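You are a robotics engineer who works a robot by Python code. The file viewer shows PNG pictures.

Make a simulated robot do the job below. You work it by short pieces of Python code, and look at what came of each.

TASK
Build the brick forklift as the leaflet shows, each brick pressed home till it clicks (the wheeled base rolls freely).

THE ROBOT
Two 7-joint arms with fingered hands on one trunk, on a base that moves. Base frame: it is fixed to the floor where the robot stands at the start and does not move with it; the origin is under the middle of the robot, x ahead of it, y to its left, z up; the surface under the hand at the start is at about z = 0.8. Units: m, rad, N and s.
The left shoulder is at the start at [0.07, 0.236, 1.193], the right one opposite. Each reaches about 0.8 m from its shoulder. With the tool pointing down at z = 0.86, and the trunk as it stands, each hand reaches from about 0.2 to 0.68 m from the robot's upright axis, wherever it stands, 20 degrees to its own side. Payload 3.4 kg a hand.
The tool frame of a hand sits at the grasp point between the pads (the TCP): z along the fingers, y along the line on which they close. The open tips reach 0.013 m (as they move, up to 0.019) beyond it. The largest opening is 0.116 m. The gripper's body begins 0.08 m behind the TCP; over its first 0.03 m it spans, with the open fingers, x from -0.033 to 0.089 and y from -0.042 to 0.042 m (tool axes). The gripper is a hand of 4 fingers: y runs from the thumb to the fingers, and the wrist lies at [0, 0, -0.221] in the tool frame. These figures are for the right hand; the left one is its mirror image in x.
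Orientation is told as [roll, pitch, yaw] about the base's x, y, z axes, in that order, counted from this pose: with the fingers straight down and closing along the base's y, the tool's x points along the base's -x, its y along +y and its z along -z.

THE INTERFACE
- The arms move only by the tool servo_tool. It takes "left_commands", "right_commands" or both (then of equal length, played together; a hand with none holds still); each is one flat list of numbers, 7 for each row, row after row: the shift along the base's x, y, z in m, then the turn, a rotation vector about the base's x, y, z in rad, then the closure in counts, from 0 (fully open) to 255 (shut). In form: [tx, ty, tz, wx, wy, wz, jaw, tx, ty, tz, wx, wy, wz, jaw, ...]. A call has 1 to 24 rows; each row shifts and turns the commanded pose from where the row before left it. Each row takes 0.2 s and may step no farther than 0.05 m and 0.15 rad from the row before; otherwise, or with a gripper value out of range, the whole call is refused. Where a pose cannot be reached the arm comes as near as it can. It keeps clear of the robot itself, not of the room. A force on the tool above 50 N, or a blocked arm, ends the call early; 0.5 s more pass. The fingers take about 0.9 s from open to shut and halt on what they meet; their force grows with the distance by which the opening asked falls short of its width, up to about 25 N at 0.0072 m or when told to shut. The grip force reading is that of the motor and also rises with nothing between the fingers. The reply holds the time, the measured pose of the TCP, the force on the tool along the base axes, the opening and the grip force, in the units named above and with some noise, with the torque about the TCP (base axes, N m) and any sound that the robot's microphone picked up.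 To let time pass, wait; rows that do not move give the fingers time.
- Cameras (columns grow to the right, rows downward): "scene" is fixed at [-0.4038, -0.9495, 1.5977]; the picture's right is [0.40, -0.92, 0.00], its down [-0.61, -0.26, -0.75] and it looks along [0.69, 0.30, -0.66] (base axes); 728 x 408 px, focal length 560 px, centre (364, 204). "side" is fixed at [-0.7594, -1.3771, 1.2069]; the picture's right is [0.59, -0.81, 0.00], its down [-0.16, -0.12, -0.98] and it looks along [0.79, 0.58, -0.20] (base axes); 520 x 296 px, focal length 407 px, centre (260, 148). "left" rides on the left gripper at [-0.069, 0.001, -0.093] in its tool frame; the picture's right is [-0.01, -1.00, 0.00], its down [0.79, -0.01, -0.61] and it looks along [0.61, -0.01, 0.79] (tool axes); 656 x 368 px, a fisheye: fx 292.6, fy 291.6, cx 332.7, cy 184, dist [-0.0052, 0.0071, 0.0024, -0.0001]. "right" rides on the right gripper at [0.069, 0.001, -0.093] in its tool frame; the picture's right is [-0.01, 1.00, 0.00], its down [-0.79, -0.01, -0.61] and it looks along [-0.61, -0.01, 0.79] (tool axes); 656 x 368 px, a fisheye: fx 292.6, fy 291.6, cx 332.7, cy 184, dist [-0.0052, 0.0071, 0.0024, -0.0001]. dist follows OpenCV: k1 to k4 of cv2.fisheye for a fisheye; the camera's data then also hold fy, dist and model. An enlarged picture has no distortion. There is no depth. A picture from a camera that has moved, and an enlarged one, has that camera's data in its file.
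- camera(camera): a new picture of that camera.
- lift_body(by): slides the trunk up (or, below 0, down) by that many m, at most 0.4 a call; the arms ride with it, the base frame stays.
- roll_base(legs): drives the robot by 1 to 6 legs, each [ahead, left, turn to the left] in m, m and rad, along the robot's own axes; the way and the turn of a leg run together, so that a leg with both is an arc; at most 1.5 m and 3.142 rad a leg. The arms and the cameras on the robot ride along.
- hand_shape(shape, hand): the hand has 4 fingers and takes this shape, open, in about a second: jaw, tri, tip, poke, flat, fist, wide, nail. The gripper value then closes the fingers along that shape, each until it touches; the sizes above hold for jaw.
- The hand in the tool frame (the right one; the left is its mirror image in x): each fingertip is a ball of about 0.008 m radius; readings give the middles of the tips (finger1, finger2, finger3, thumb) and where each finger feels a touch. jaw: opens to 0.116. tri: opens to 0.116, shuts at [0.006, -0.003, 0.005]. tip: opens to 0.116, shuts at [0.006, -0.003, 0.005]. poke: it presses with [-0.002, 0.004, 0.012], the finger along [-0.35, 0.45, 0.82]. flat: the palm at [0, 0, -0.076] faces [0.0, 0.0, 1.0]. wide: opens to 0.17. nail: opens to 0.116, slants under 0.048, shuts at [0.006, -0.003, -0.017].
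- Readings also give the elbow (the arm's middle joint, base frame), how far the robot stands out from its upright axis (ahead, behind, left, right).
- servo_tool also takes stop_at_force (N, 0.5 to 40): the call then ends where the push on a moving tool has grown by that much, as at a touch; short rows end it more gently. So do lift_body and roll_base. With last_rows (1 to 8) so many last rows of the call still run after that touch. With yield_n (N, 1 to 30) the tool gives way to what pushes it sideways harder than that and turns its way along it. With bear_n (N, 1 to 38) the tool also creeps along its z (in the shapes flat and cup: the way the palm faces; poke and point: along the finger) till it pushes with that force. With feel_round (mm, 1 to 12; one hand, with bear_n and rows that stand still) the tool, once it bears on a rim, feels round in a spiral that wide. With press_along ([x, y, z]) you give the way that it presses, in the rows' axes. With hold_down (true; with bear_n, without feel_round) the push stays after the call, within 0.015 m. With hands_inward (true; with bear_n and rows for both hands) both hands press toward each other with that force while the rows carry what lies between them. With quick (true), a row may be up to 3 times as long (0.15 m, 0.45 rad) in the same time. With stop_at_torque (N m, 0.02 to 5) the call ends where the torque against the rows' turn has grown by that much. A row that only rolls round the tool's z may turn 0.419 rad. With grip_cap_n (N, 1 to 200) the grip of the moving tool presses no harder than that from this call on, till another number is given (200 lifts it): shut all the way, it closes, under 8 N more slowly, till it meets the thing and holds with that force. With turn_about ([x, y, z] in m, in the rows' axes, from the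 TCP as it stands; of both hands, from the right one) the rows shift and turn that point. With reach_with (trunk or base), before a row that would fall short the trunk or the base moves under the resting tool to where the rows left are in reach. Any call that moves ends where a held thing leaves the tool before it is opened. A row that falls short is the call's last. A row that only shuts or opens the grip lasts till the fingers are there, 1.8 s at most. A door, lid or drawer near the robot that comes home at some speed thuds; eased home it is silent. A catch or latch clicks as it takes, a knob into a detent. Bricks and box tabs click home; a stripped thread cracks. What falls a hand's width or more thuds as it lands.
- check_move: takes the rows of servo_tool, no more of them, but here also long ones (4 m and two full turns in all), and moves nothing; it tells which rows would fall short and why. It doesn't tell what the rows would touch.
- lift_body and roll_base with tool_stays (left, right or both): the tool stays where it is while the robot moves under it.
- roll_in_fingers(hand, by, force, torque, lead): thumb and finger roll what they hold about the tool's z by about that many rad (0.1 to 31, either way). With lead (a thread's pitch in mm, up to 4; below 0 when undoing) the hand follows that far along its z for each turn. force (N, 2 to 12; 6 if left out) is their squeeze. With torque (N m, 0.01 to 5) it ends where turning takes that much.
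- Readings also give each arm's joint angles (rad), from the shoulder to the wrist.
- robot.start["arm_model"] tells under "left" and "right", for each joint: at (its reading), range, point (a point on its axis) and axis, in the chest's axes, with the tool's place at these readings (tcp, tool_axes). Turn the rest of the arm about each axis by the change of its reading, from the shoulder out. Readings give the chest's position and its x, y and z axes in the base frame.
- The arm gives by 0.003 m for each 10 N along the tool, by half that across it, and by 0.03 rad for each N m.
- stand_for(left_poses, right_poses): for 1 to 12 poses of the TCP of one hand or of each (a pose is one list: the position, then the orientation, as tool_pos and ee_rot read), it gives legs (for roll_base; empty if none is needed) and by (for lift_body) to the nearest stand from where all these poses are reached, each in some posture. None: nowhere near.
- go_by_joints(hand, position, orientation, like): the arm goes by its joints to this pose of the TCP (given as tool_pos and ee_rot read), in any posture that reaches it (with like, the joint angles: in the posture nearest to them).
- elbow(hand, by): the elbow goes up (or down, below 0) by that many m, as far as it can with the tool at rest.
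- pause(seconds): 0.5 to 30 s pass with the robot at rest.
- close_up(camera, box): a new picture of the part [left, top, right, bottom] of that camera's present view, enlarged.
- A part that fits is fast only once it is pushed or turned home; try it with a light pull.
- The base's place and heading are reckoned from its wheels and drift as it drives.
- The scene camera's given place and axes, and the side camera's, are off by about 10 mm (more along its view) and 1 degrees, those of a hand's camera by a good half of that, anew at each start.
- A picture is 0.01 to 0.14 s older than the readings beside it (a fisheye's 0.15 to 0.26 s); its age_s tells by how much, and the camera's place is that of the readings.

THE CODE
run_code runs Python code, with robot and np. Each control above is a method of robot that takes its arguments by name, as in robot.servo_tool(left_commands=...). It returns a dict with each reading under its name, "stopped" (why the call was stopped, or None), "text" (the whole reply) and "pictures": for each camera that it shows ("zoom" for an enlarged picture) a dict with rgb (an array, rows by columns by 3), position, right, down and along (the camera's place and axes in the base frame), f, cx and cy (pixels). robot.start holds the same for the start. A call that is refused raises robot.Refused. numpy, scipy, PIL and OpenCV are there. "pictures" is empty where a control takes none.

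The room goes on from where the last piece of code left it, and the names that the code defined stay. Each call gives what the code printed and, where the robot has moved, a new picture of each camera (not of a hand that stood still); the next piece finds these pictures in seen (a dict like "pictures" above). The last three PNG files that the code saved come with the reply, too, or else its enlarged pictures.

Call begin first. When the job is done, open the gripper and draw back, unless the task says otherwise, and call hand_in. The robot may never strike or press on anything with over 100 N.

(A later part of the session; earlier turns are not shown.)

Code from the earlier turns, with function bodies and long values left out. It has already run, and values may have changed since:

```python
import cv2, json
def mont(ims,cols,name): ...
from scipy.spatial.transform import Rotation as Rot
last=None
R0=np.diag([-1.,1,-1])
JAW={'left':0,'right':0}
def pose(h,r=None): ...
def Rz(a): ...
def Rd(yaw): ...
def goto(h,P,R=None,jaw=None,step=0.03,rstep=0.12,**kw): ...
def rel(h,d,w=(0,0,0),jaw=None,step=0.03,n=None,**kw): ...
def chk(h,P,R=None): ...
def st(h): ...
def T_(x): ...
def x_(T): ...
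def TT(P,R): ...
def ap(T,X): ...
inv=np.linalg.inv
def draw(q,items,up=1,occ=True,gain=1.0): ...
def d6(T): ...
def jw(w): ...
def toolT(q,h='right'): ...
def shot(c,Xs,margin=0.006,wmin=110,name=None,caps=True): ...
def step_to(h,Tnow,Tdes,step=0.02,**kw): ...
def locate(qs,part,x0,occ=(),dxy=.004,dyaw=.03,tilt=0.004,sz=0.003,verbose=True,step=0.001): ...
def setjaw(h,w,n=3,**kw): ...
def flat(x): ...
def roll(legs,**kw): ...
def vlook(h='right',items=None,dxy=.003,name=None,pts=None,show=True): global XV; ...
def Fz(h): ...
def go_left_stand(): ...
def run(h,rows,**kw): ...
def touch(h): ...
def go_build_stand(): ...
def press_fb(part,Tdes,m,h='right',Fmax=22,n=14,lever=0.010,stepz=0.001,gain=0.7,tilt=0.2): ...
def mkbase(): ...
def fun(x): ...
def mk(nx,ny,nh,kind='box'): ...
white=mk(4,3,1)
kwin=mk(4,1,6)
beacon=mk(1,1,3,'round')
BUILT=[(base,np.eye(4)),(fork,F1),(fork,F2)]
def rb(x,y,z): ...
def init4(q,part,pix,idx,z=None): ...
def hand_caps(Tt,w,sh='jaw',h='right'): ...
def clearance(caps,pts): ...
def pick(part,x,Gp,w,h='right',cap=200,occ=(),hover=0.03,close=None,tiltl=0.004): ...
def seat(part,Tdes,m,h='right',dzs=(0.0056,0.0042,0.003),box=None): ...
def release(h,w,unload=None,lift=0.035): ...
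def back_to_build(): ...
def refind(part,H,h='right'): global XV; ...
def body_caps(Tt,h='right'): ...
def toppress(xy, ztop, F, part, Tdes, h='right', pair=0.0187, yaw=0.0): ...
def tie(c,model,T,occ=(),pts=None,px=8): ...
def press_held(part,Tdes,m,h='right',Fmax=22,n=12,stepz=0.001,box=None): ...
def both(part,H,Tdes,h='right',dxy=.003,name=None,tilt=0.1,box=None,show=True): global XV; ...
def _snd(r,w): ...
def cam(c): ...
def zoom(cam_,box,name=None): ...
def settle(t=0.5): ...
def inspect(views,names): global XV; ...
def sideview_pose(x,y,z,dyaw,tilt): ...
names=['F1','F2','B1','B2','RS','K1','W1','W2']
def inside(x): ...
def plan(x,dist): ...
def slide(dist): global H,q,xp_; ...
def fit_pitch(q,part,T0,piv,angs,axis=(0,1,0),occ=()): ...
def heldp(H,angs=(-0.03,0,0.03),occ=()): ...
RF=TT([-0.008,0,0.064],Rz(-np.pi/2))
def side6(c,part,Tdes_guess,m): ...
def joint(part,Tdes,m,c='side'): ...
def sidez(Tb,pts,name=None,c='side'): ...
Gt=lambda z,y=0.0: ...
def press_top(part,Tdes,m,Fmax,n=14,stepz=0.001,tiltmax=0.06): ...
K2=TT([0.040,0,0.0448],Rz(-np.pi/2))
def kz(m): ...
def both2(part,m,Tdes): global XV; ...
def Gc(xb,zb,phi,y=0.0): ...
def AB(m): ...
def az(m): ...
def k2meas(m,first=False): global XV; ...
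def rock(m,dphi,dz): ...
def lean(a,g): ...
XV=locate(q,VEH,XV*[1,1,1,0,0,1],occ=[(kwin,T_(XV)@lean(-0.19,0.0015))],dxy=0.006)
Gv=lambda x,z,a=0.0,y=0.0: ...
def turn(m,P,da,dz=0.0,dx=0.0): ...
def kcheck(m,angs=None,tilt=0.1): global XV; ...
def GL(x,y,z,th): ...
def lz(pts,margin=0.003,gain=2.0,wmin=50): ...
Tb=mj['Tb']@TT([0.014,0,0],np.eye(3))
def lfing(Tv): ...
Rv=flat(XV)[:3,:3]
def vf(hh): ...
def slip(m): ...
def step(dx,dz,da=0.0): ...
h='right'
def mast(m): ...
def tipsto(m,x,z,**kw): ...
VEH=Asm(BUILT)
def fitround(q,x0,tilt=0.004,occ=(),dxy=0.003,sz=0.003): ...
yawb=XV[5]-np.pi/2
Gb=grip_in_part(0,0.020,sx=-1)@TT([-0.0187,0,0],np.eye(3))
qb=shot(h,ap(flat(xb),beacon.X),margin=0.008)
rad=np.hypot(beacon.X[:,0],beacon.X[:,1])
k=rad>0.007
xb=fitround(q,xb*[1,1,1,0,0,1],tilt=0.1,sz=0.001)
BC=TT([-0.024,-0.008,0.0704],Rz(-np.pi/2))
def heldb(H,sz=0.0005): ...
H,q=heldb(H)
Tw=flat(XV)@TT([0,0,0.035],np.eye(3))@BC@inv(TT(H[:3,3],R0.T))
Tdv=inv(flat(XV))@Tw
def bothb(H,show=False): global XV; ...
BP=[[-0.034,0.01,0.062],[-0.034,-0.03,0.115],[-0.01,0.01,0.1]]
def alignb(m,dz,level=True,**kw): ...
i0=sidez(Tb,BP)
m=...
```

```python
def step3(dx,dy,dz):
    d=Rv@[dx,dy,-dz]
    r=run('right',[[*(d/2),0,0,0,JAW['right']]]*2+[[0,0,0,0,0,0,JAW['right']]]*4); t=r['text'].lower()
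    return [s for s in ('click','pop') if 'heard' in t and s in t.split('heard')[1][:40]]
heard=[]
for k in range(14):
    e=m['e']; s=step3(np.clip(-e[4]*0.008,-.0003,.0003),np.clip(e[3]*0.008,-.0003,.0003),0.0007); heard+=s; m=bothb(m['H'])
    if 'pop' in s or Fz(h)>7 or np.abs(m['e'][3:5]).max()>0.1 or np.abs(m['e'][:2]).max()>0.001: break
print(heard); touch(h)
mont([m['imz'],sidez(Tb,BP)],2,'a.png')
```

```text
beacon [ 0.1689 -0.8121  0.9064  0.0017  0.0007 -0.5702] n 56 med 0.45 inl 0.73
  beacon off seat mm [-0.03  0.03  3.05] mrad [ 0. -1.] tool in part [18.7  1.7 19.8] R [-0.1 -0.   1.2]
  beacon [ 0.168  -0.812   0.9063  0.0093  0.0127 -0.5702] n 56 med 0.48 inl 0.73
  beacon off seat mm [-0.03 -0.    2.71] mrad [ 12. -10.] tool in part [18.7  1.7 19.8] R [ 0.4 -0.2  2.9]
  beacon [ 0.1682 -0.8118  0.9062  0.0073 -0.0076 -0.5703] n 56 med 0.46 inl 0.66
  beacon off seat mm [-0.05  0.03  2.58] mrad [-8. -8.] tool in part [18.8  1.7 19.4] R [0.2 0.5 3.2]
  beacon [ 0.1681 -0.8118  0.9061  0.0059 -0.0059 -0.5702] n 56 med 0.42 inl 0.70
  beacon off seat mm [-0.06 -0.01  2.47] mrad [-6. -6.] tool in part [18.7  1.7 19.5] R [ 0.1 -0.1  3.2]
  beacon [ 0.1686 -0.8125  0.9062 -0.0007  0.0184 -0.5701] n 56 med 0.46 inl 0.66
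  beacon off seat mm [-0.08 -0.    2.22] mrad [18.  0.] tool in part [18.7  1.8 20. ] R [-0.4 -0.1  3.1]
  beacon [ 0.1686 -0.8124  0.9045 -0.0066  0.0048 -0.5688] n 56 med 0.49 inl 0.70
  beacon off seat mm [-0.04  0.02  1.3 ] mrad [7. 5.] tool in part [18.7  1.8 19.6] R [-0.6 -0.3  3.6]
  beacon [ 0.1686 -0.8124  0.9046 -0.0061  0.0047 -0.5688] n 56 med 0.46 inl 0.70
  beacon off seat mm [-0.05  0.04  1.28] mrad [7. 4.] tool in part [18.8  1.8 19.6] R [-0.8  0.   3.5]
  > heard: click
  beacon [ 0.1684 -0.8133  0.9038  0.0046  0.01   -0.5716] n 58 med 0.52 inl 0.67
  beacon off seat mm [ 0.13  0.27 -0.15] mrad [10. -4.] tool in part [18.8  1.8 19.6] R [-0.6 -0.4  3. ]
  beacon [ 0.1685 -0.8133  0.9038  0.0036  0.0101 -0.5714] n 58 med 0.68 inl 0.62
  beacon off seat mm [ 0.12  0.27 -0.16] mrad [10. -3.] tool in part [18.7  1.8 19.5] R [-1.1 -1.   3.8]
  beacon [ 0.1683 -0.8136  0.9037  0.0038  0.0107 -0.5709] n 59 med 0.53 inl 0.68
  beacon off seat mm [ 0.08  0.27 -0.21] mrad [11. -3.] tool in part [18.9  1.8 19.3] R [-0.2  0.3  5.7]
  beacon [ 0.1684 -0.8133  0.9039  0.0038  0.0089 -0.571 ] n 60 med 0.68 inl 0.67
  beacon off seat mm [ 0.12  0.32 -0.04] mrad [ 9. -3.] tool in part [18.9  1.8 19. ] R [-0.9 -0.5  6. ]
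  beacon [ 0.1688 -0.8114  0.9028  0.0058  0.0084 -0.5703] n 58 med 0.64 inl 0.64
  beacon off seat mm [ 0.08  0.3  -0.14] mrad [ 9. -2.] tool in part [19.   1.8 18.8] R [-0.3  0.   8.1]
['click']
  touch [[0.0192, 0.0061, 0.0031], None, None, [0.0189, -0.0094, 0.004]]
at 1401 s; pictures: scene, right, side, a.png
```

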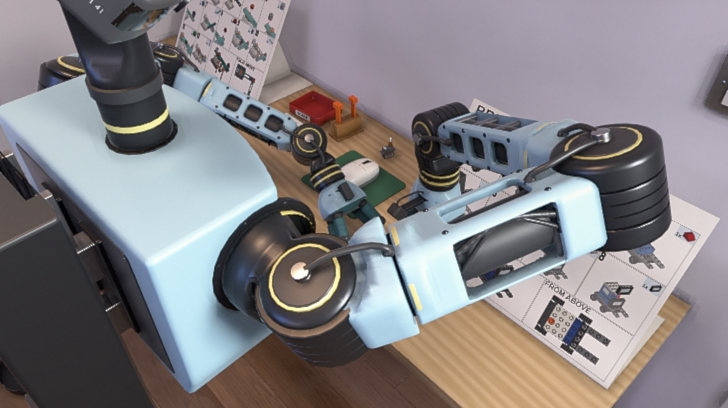

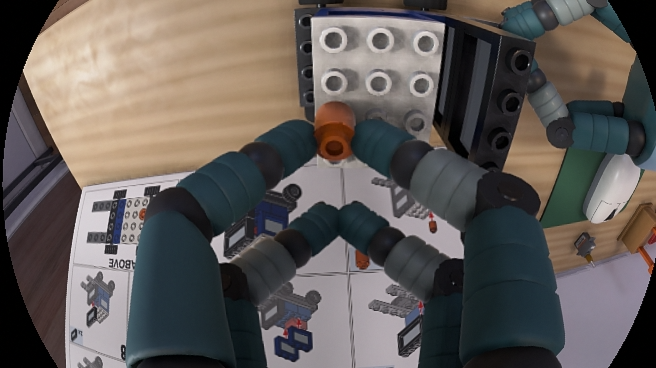

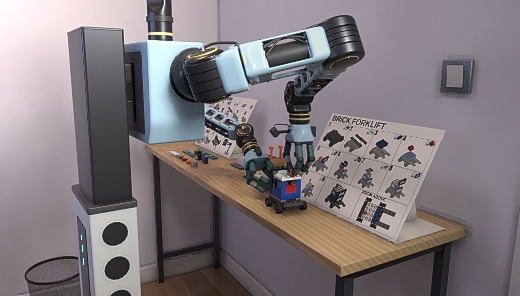

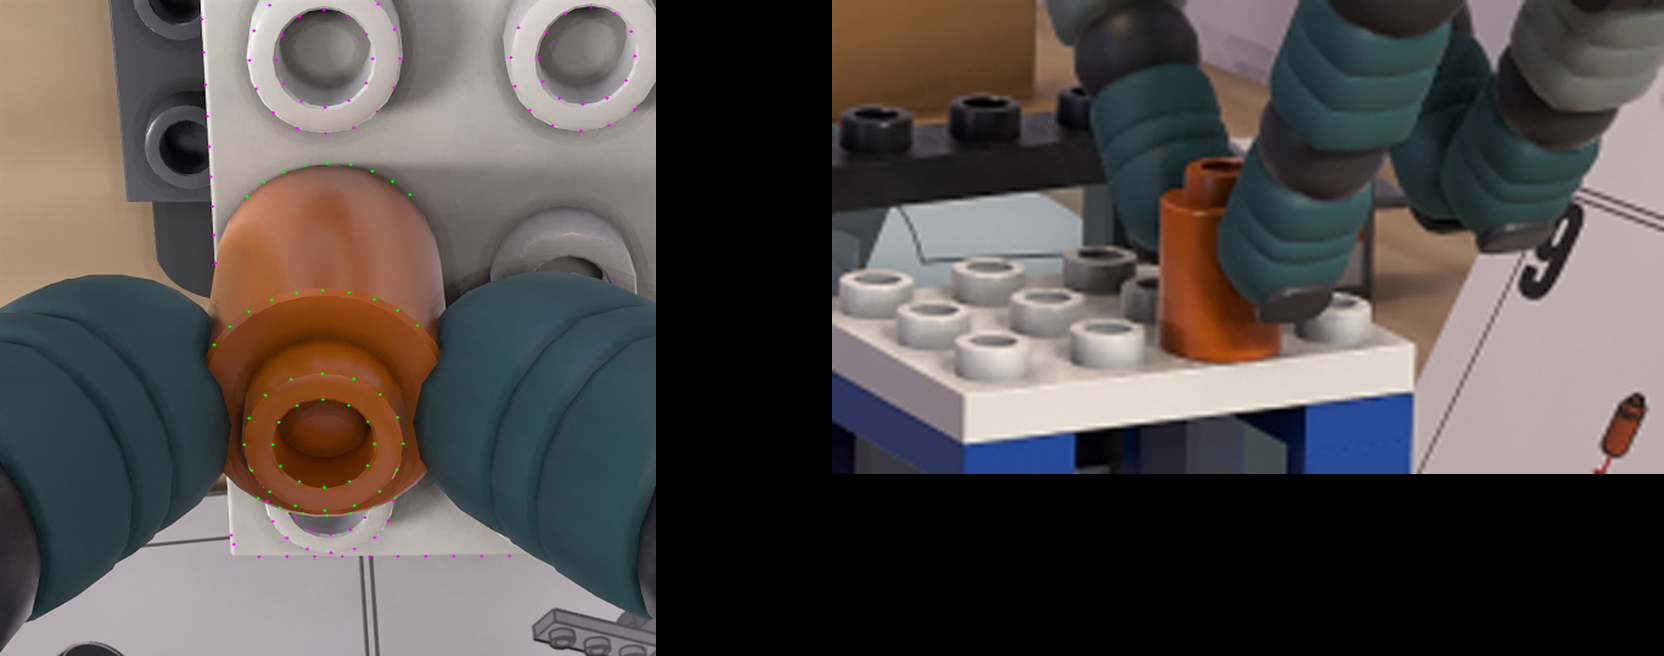

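```python
for k in range(8):
    F=vf('right'); s=step3(np.clip(F[0]*0.0001,-.0002,.0002),np.clip(F[1]*0.0001,-.0002,.0002),-0.0007); print(vf('right'),s)
    if Fz(h)<2.5: break
run(h,[[0,0,0,0,0,0,255]]*3,grip_cap_n=4); settle(); st(h)
run(h,[[0,0,0.0001,0,0,0,jw(v)] for v in (0.006,0.010,0.014,0.018,0.022,0.026,0.030,0.030,0.030)],grip_cap_n=200); settle(); st(h); touch(h); print(np.round(last['right_fingertips'],4))
rel(h,[0,0,0.012],n=6,stop_at_force=2); rel(h,[0,0,0.025],n=4); settle()
Hb=inv(TT(*pose(h)))@T_(XV)@BC; m=bothb(Hb,True)
mont([m['im'],m['imz'],sidez(Tb,BP)],2,'a.png')
```

```text
[-0.8 -0.9  6.8] []
[-0.1  0.   4.9] []
[-0.1 -0.3  4.4] []
[-0.5 -0.9  3.9] []
[-0.3 -0.8  2. ] []
right P [ 0.1858 -0.8204  0.9233] rpy [-0.025 -0.002 -0.572] F [0.77, -0.87, 2.17] M [0.03, 0.0, 0.0] w 0.0157 gf 4.0
right P [ 0.1857 -0.8209  0.9236] rpy [-0.024 -0.006 -0.571] F [0.15, -0.27, 0.09] M [-0.03, -0.01, 0.01] w 0.0295 gf 0.1
  touch None
[[ 0.0191  0.0231  0.0052]
 [-0.0186  0.0236  0.0052]
 [-0.0193 -0.0234  0.0047]
 [ 0.0186 -0.023   0.0055]]
  fit [ 0.1751 -0.7877  0.833  -0.0014 -0.0026  0.9976] n 937 med 0.41 inl 0.82
  beacon [ 0.1682 -0.8119  0.9042  0.0005 -0.0005 -0.5708] n 71 med 0.44 inl 0.80
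  beacon off seat mm [0.14 0.53 0.86] mrad [1. 2.] tool in part [19.1  1.9 55.5] R [ 0.2 -0.1 -0. ]
at 1418 s; pictures: scene, right, side, a.png
```

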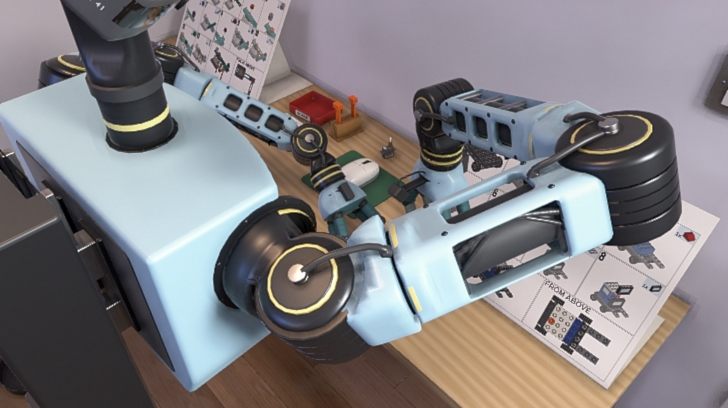

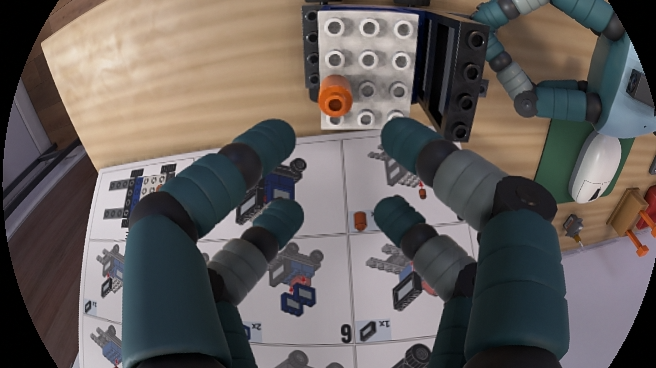

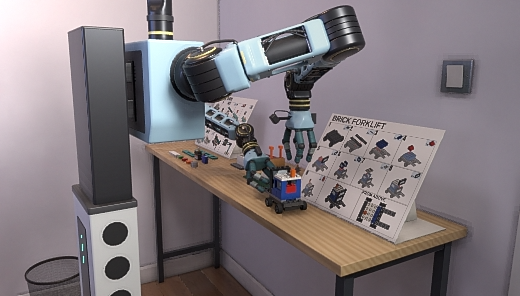

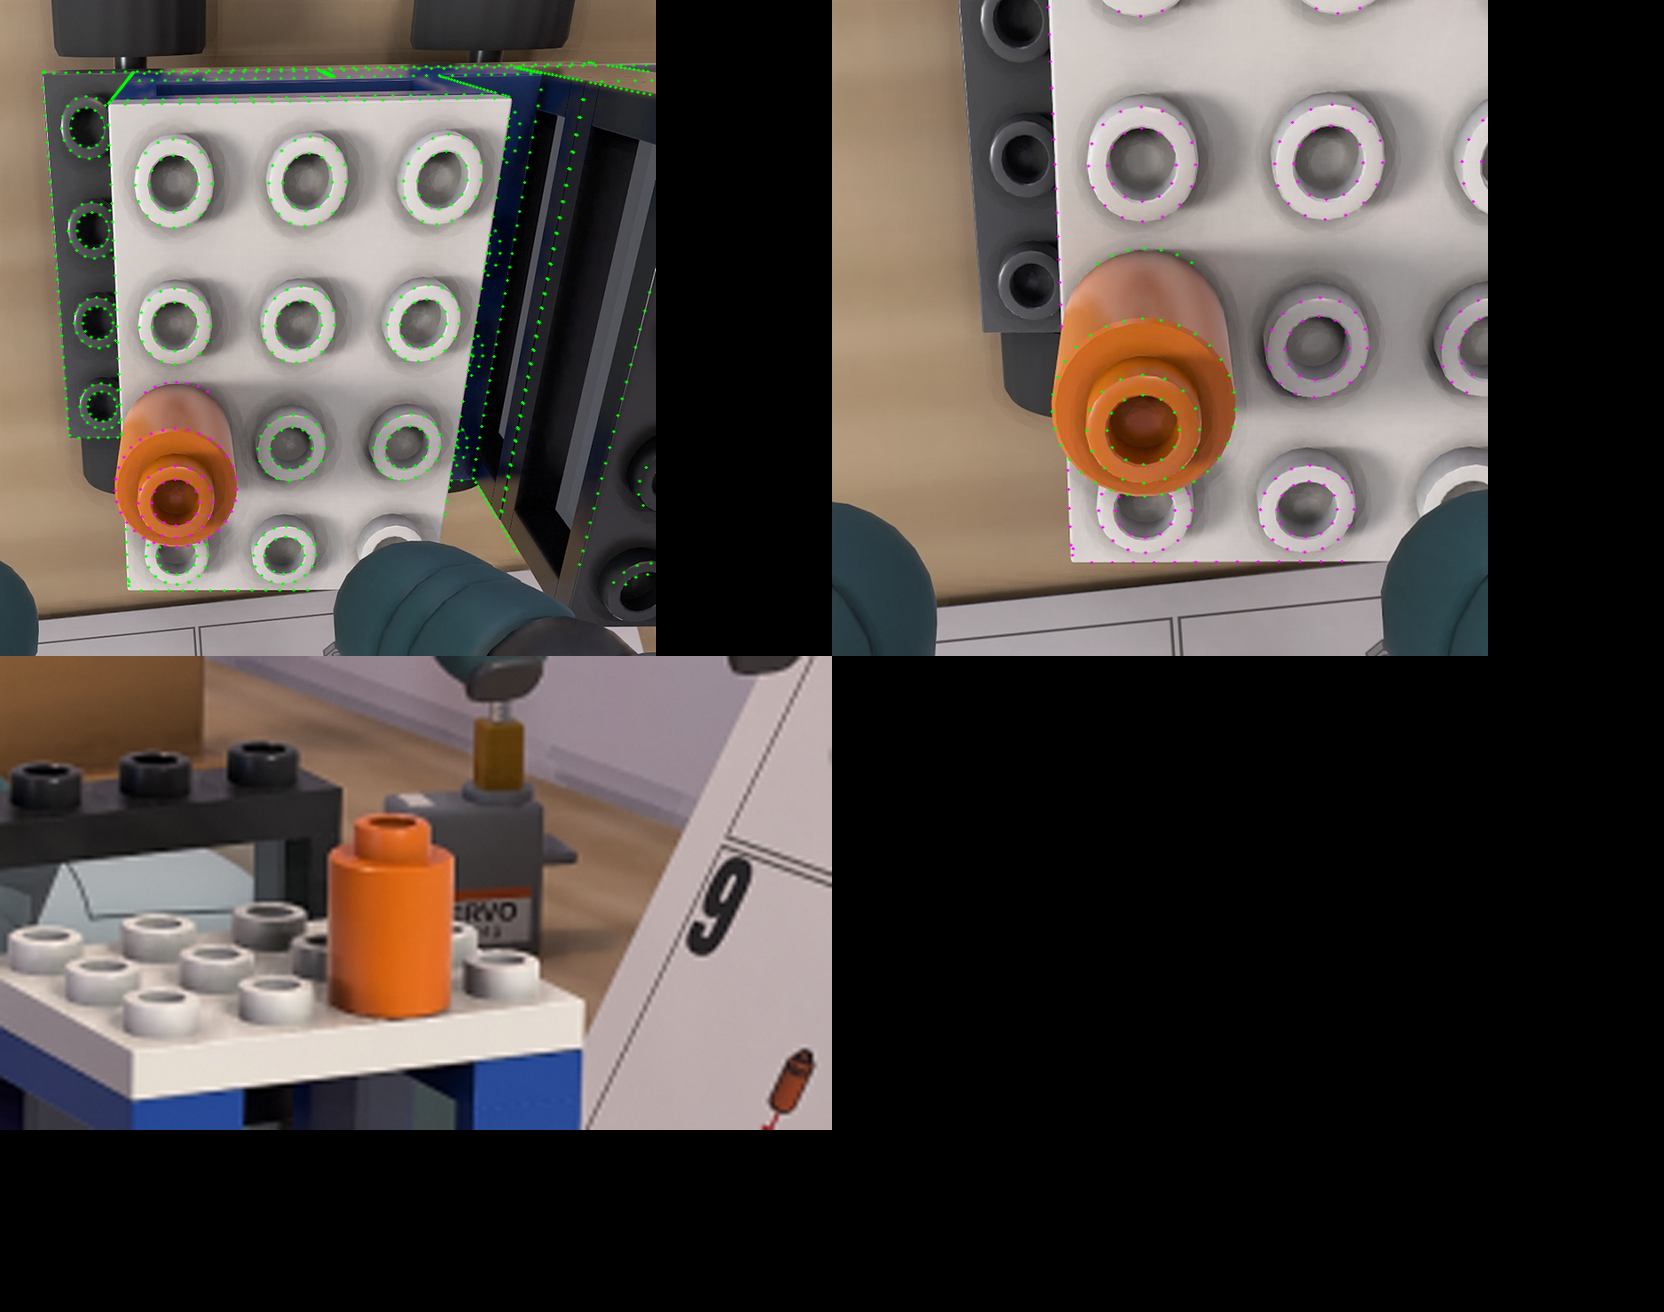

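```python
BUILT.append((beacon,BC)); names.append('BC')
rel('right',[0,0,0.03])
st('left')
run('left',[[0,0,0,0,0,0,255]]*3,grip_cap_n=4); settle()
run('left',[[0,0,0,0,0,0,jw(v)] for v in (0.006,0.010,0.014,0.018,0.022,0.026,0.031,0.031,0.031)],grip_cap_n=200); settle(); st('left'); touch('left')
q,Tv,_=vlook(); F=lfing(Tv)
rel('left',Rv@[0.025,0,0.002],step=0.004,stop_at_force=2); rel('left',Rv@[0.015,-0.024,0.008],step=0.006,stop_at_force=2); setjaw('left',0.09,n=5); settle()
q,Tv,_=vlook()
i0=lz([[0.048,0.045,-0.032],[0.048,-0.045,0.10]],margin=0.004,gain=1.8)
i1=lz([[0.048,0.036,-0.008],[0.048,-0.036,0.055]],margin=0.002,gain=2.2)
mont([i0,i1],2,'a.png')
```

```text
left P [ 0.1966 -0.7072  0.853 ] rpy [-0.011  0.962  0.989] F [0.6, 0.0, 0.1] M [0.03, 0.02, 0.04] w 0.0133 gf 13.9
left P [ 0.1972 -0.7062  0.8529] rpy [-0.011  0.962  0.989] F [0.41, 0.1, -0.3] M [-0.02, 0.03, -0.02] w 0.0302 gf 0.0
  touch None
  fit [ 0.1749 -0.7873  0.8334 -0.0015 -0.0037  1.0152] n 1289 med 0.49 inl 0.86
   left tips mm [[87.8, 47.4, 0.5], [66.3, 47.6, 32.6], [65.3, 1.3, 31.4], [86.9, 0.5, 0.4]]
  fit [ 0.1749 -0.7874  0.8334 -0.0019 -0.0029  1.0142] n 1326 med 0.47 inl 0.87
at 1430 s; pictures: scene, right, left, side, a.png
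```

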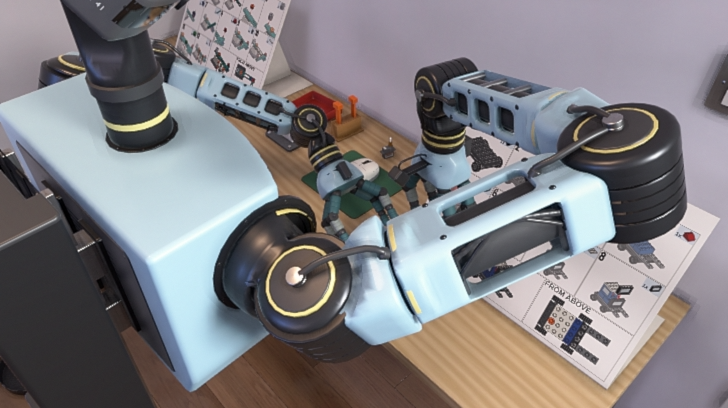

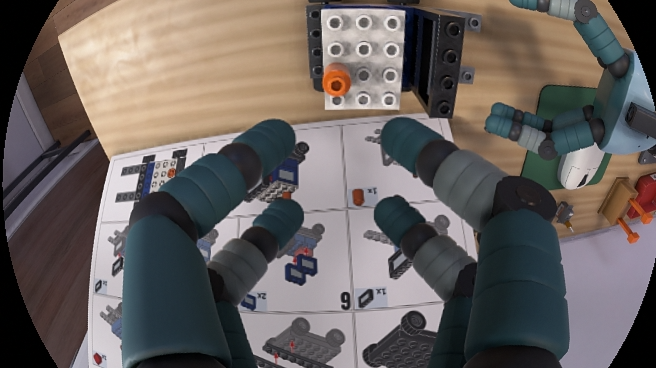

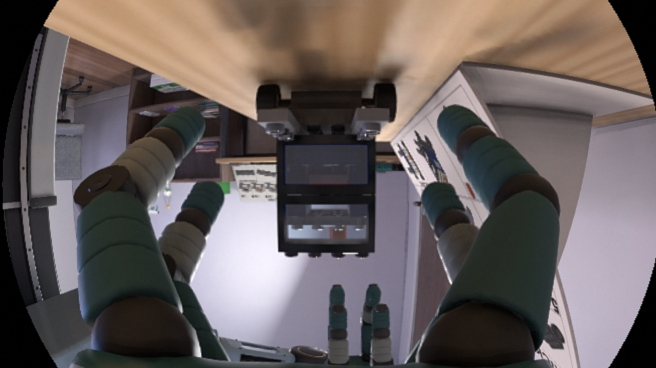

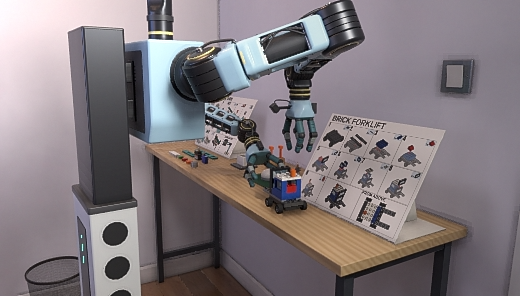

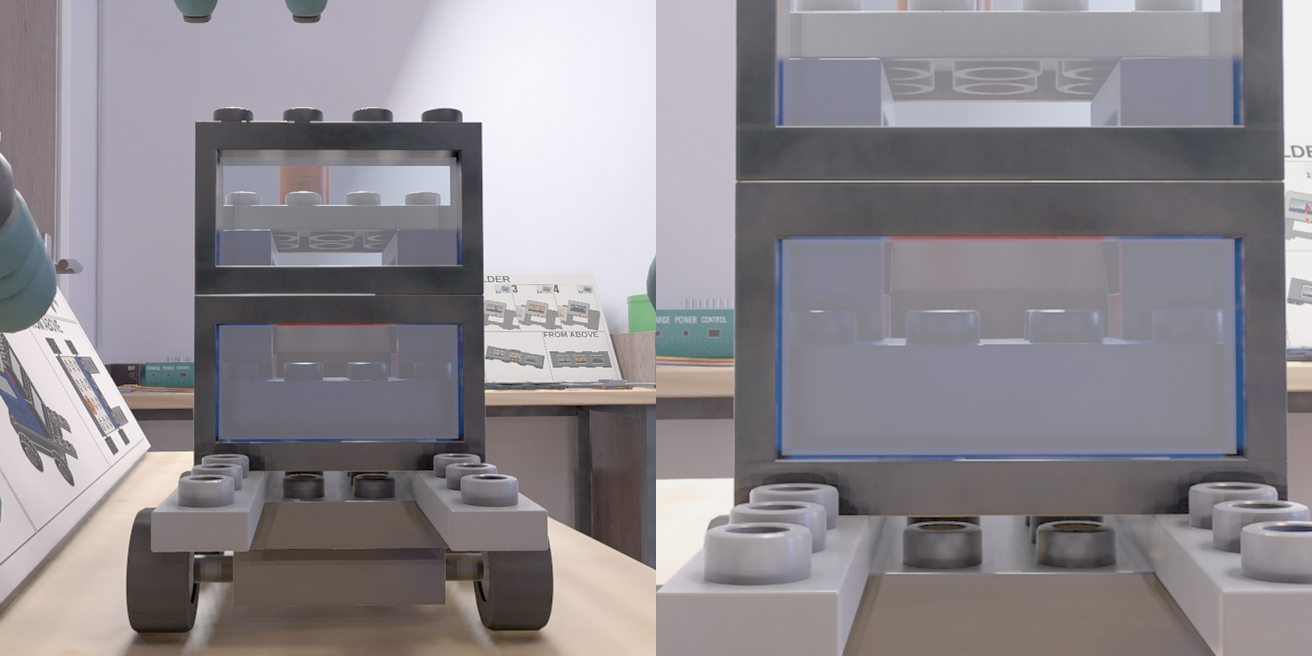

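```python
rel('left',Rv@[0.03,0.02,0.03],step=0.012,stop_at_force=3); setjaw('left',0.08,n=3)
Tv=flat(XV)
def GLy(px,py,pz,yaw,th):
    R=Rz(yaw)@Rot.from_rotvec([0,th,0]).as_matrix()@R0; return TT([px,py,pz],R)
G1=GLy(0.15,0.11,0.06,0.6,0.96); G2=GLy(0.085,0.115,0.035,1.0,0.96)
allp=np.r_[VEH.X,ap(BC,beacon.X),[[x,y,0.0] for x in (-0.048,-0.032,-0.016,0.016,0.032,0.048) for y in (0.05,-0.05)]]
ok=True
for G in (G1,G2):
    cl=clearance(hand_caps(G,0.08,h='left')+body_caps(G,h='left'),allp); T=Tv@G; t=chk('left',T[:3,3],T[:3,:3]); print(cl.min(),t[:200])
    if cl.min()<25 or not t.startswith('every'): break
    goto('left',T[:3,3],T[:3,:3],step=0.012,rstep=0.08,stop_at_force=3); settle()
i0=lz([[0.048,0.032,-0.015],[-0.048,0.032,-0.015],[-0.032,0.032,0.095],[0.048,0.032,0.09]],margin=0.003,gain=1.8)
i1=lz([[0.055,0.032,-0.008],[-0.035,0.032,-0.008],[0.0,0.032,0.035]],margin=0.002,gain=2.0)
s1=sidez(Tb,[[-0.032,0.034,-0.005],[-0.032,-0.034,0.04]]); s2=sidez(Tb,[[-0.032,0.034,-0.005],[0.06,0.034,0.045]])
mont([i0,i1,s1,s2],2,'a.png')
```

```text
91.9 left hand would fall short: row 5 (row 5: joint 4 at its end (1 is at the shoulder); short by 0.004 m and 0.017 rad; the last pose is in reach with the trunk moved by 0.05 m; with reach_with the robot
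at 1434 s; pictures: scene, left, side, a.png
```

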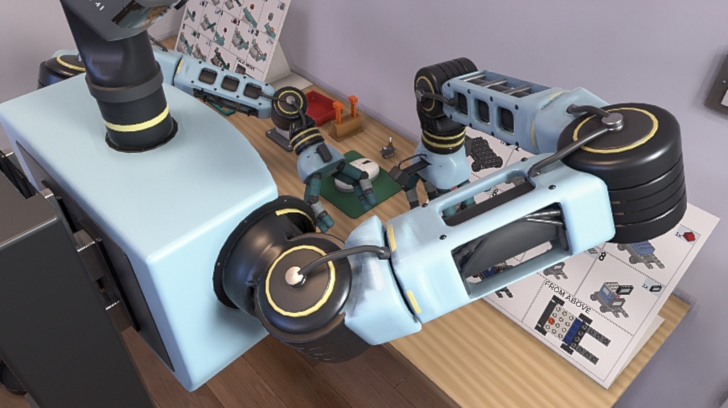

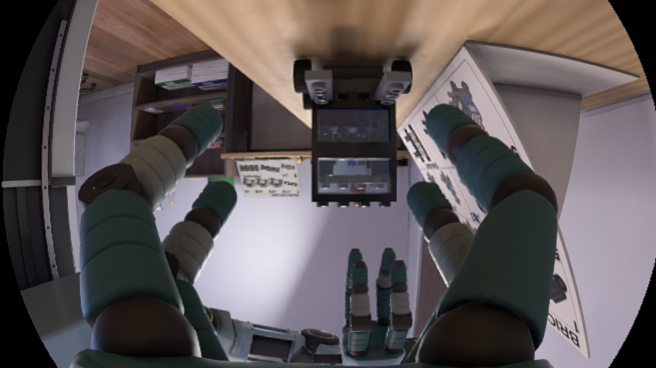

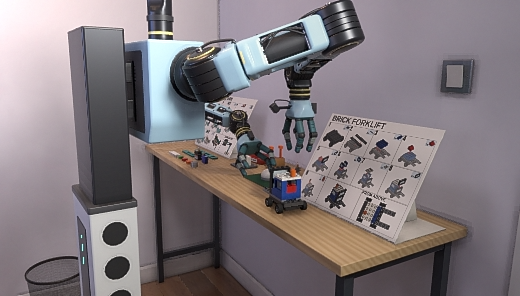

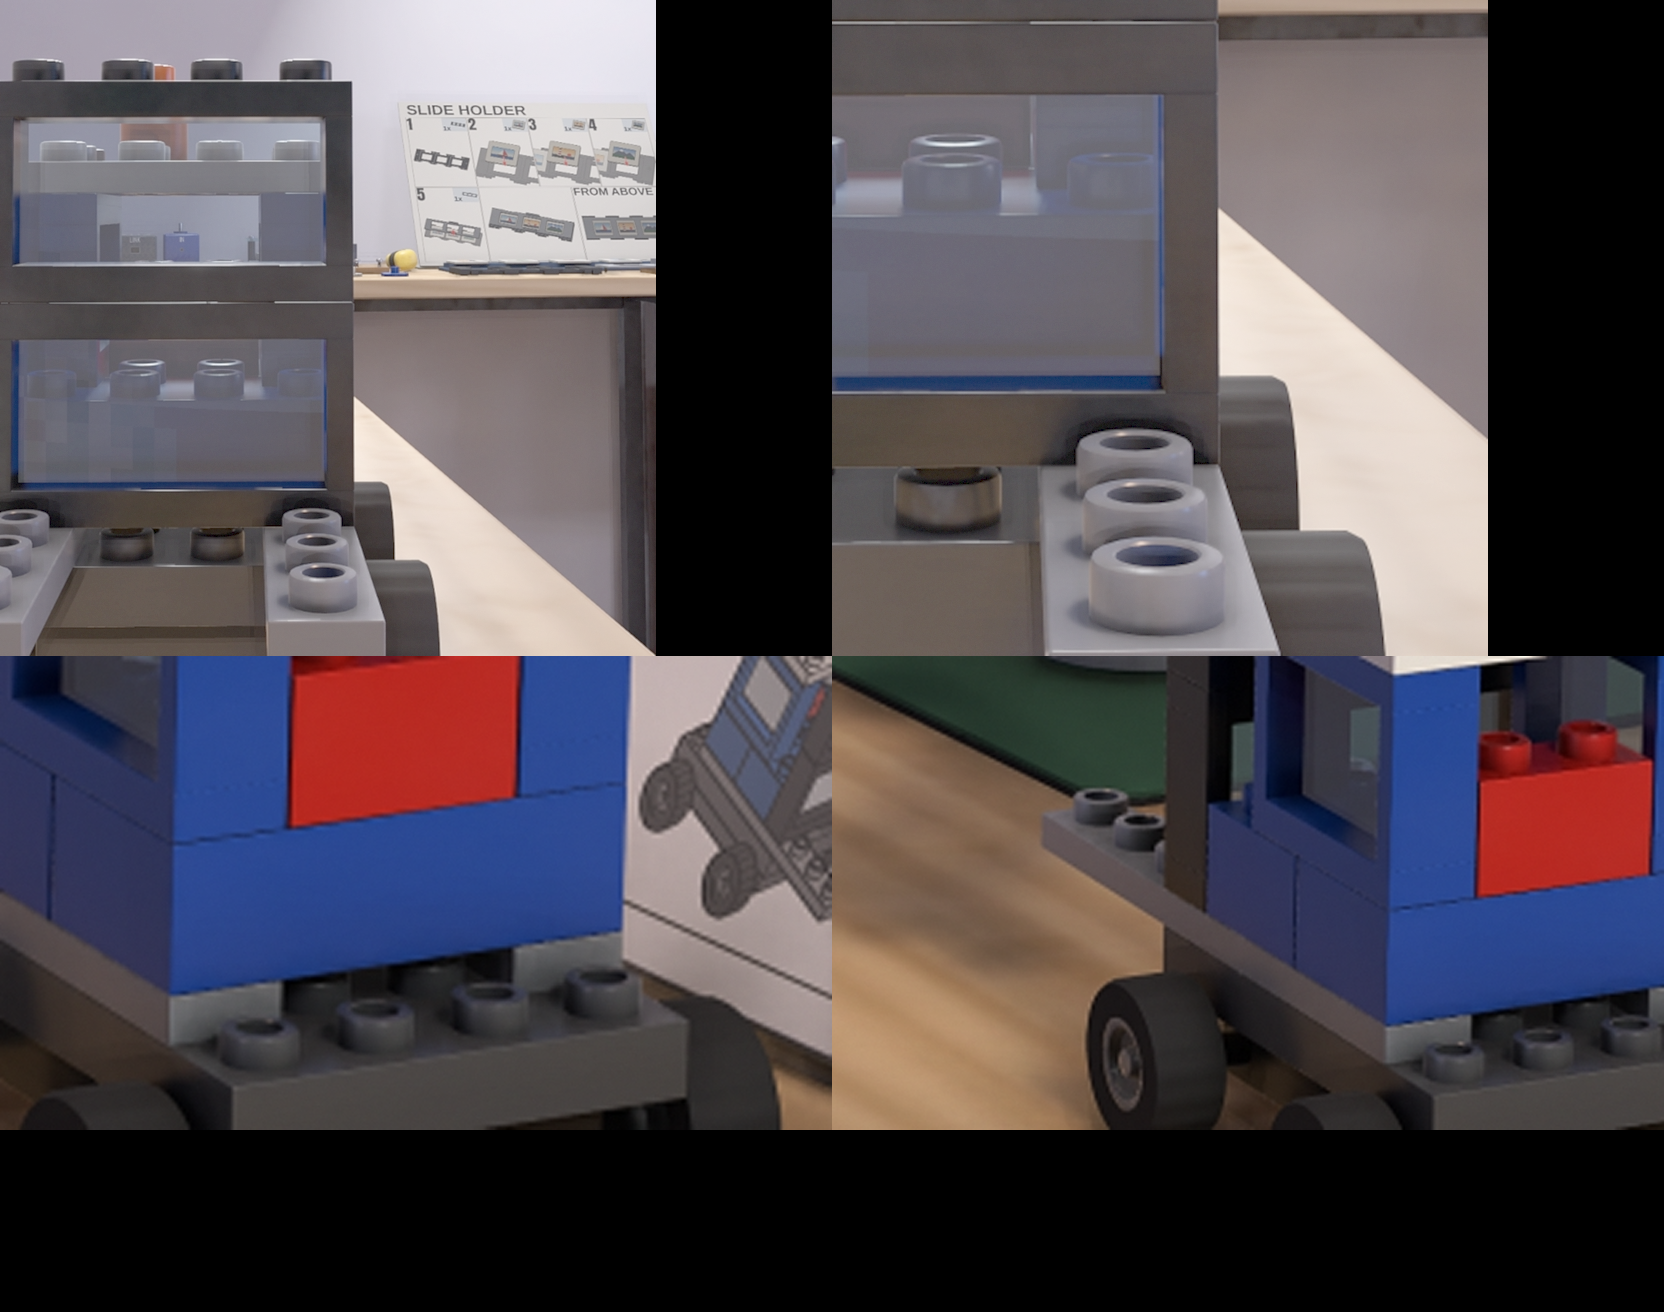

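```python
rel('left',Rv@[0.03,0.0,0.10],step=0.02,stop_at_force=4)
hd=last['robot x, y, heading'][2]
P=rb(0.35,0.27,1.10); t=chk('left',P,Rd(hd+1.0)); print(t[:150])
if t.startswith('every'): goto('left',P,Rd(hd+1.0),jaw=0,step=0.025)
rel('right',[0,0,0.04],step=0.02)
P=rb(0.36,-0.22,1.08); t=chk('right',P,Rd(hd+0.3)); print(t[:150])
if t.startswith('every'): goto('right',P,Rd(hd+0.3),jaw=0,step=0.025)
settle(); st('left'); st('right')
roll([[-0.12,0,0]]); settle(2.0)
sc=cam('scene'); s0_=robot.start['pictures']['scene']['rgb']
mont([s0_,sc['rgb']],2,'a.png')
z1=zoom('scene',[340,215,500,335]); z2=zoom('side',[252,155,328,222])
mont([z1['rgb'],cv2.resize(z2['rgb'],None,fx=1.38,fy=1.38,interpolation=cv2.INTER_CUBIC)],2,'b.png')
```

```text
every row is in reach
left fingertips at the last pose, as now bent (base frame): [[0.271, -0.394, 1.095], [0.239, -0.415, 1.094], [0.292, -0.494, 1.0
every row is in reach
right fingertips at the last pose, as now bent (base frame): [[0.079, -0.872, 1.076], [0.116, -0.876, 1.075], [0.111, -0.922, 1.
left P [ 0.2825 -0.4453  1.0995] rpy [ 0.    -0.006  0.59 ] F [-0.24, -0.35, 0.11] M [-0.01, -0.01, -0.01] w 0.1155 gf 0.0
right P [ 0.0939 -0.8965  1.0799] rpy [ 0.002  0.    -0.117] F [-0.31, -0.15, 0.21] M [0.03, -0.03, -0.02] w 0.1153 gf 0.0
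robot [-0.2596, -0.5017, -0.41] None
at 1448 s; pictures: scene, right, left, side, a.png, b.png
```

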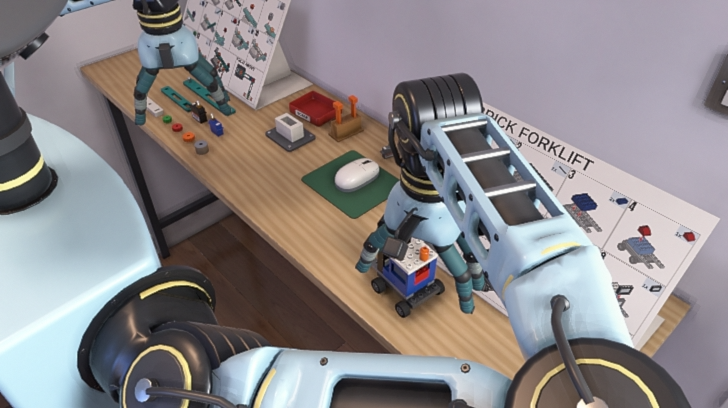

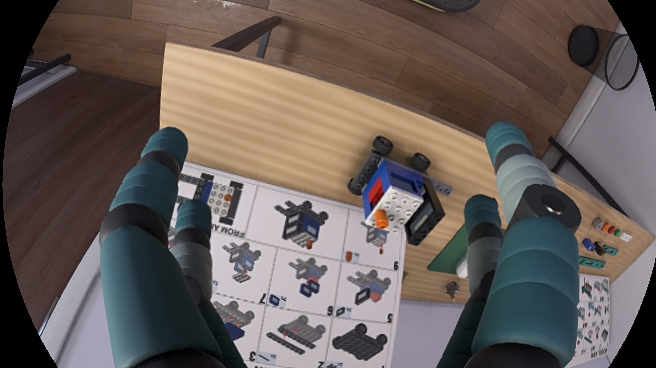

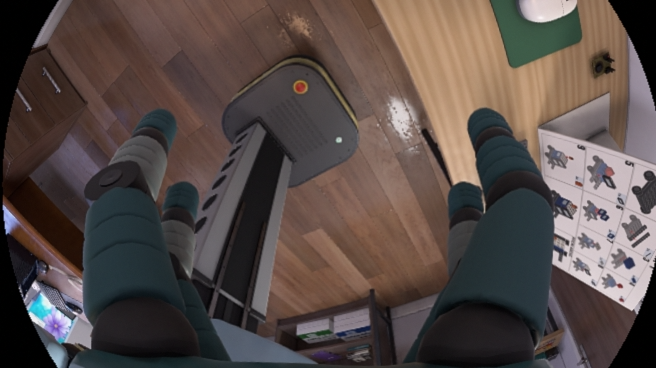

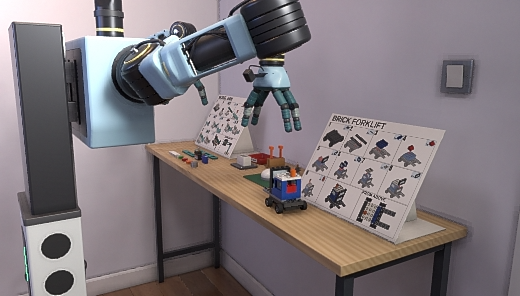

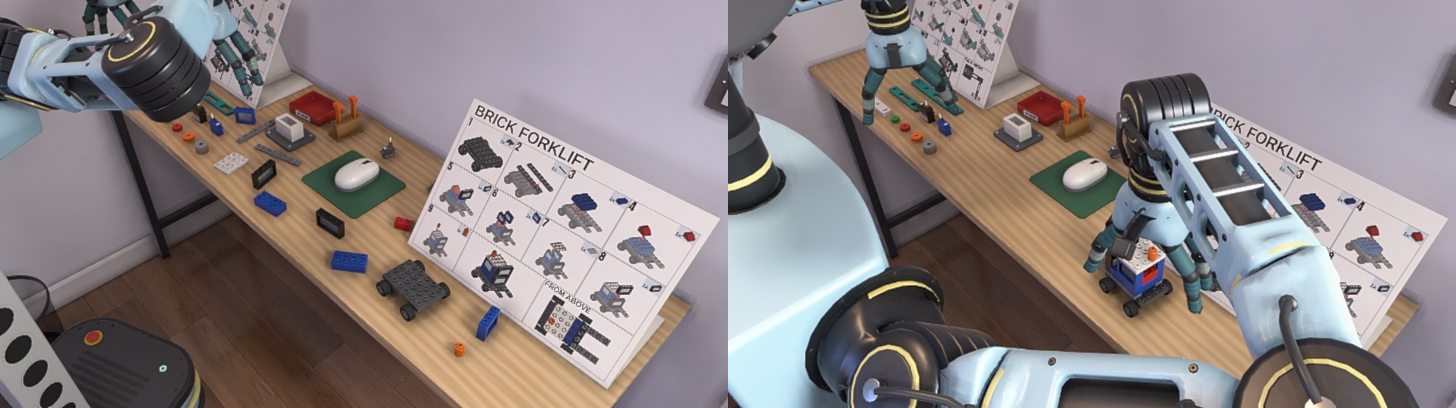

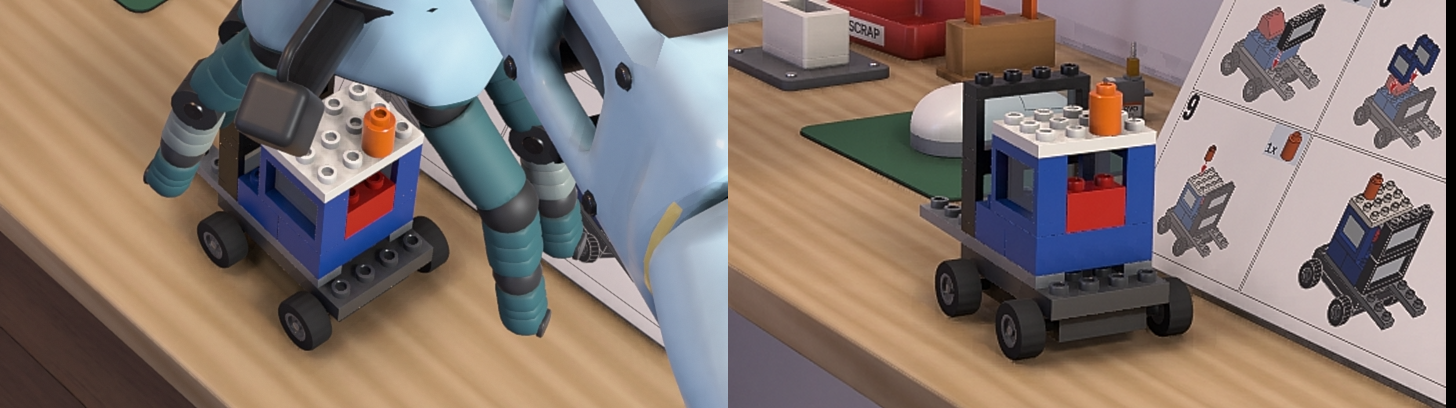

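Request:
hand_in()

```text
Handed in.
```

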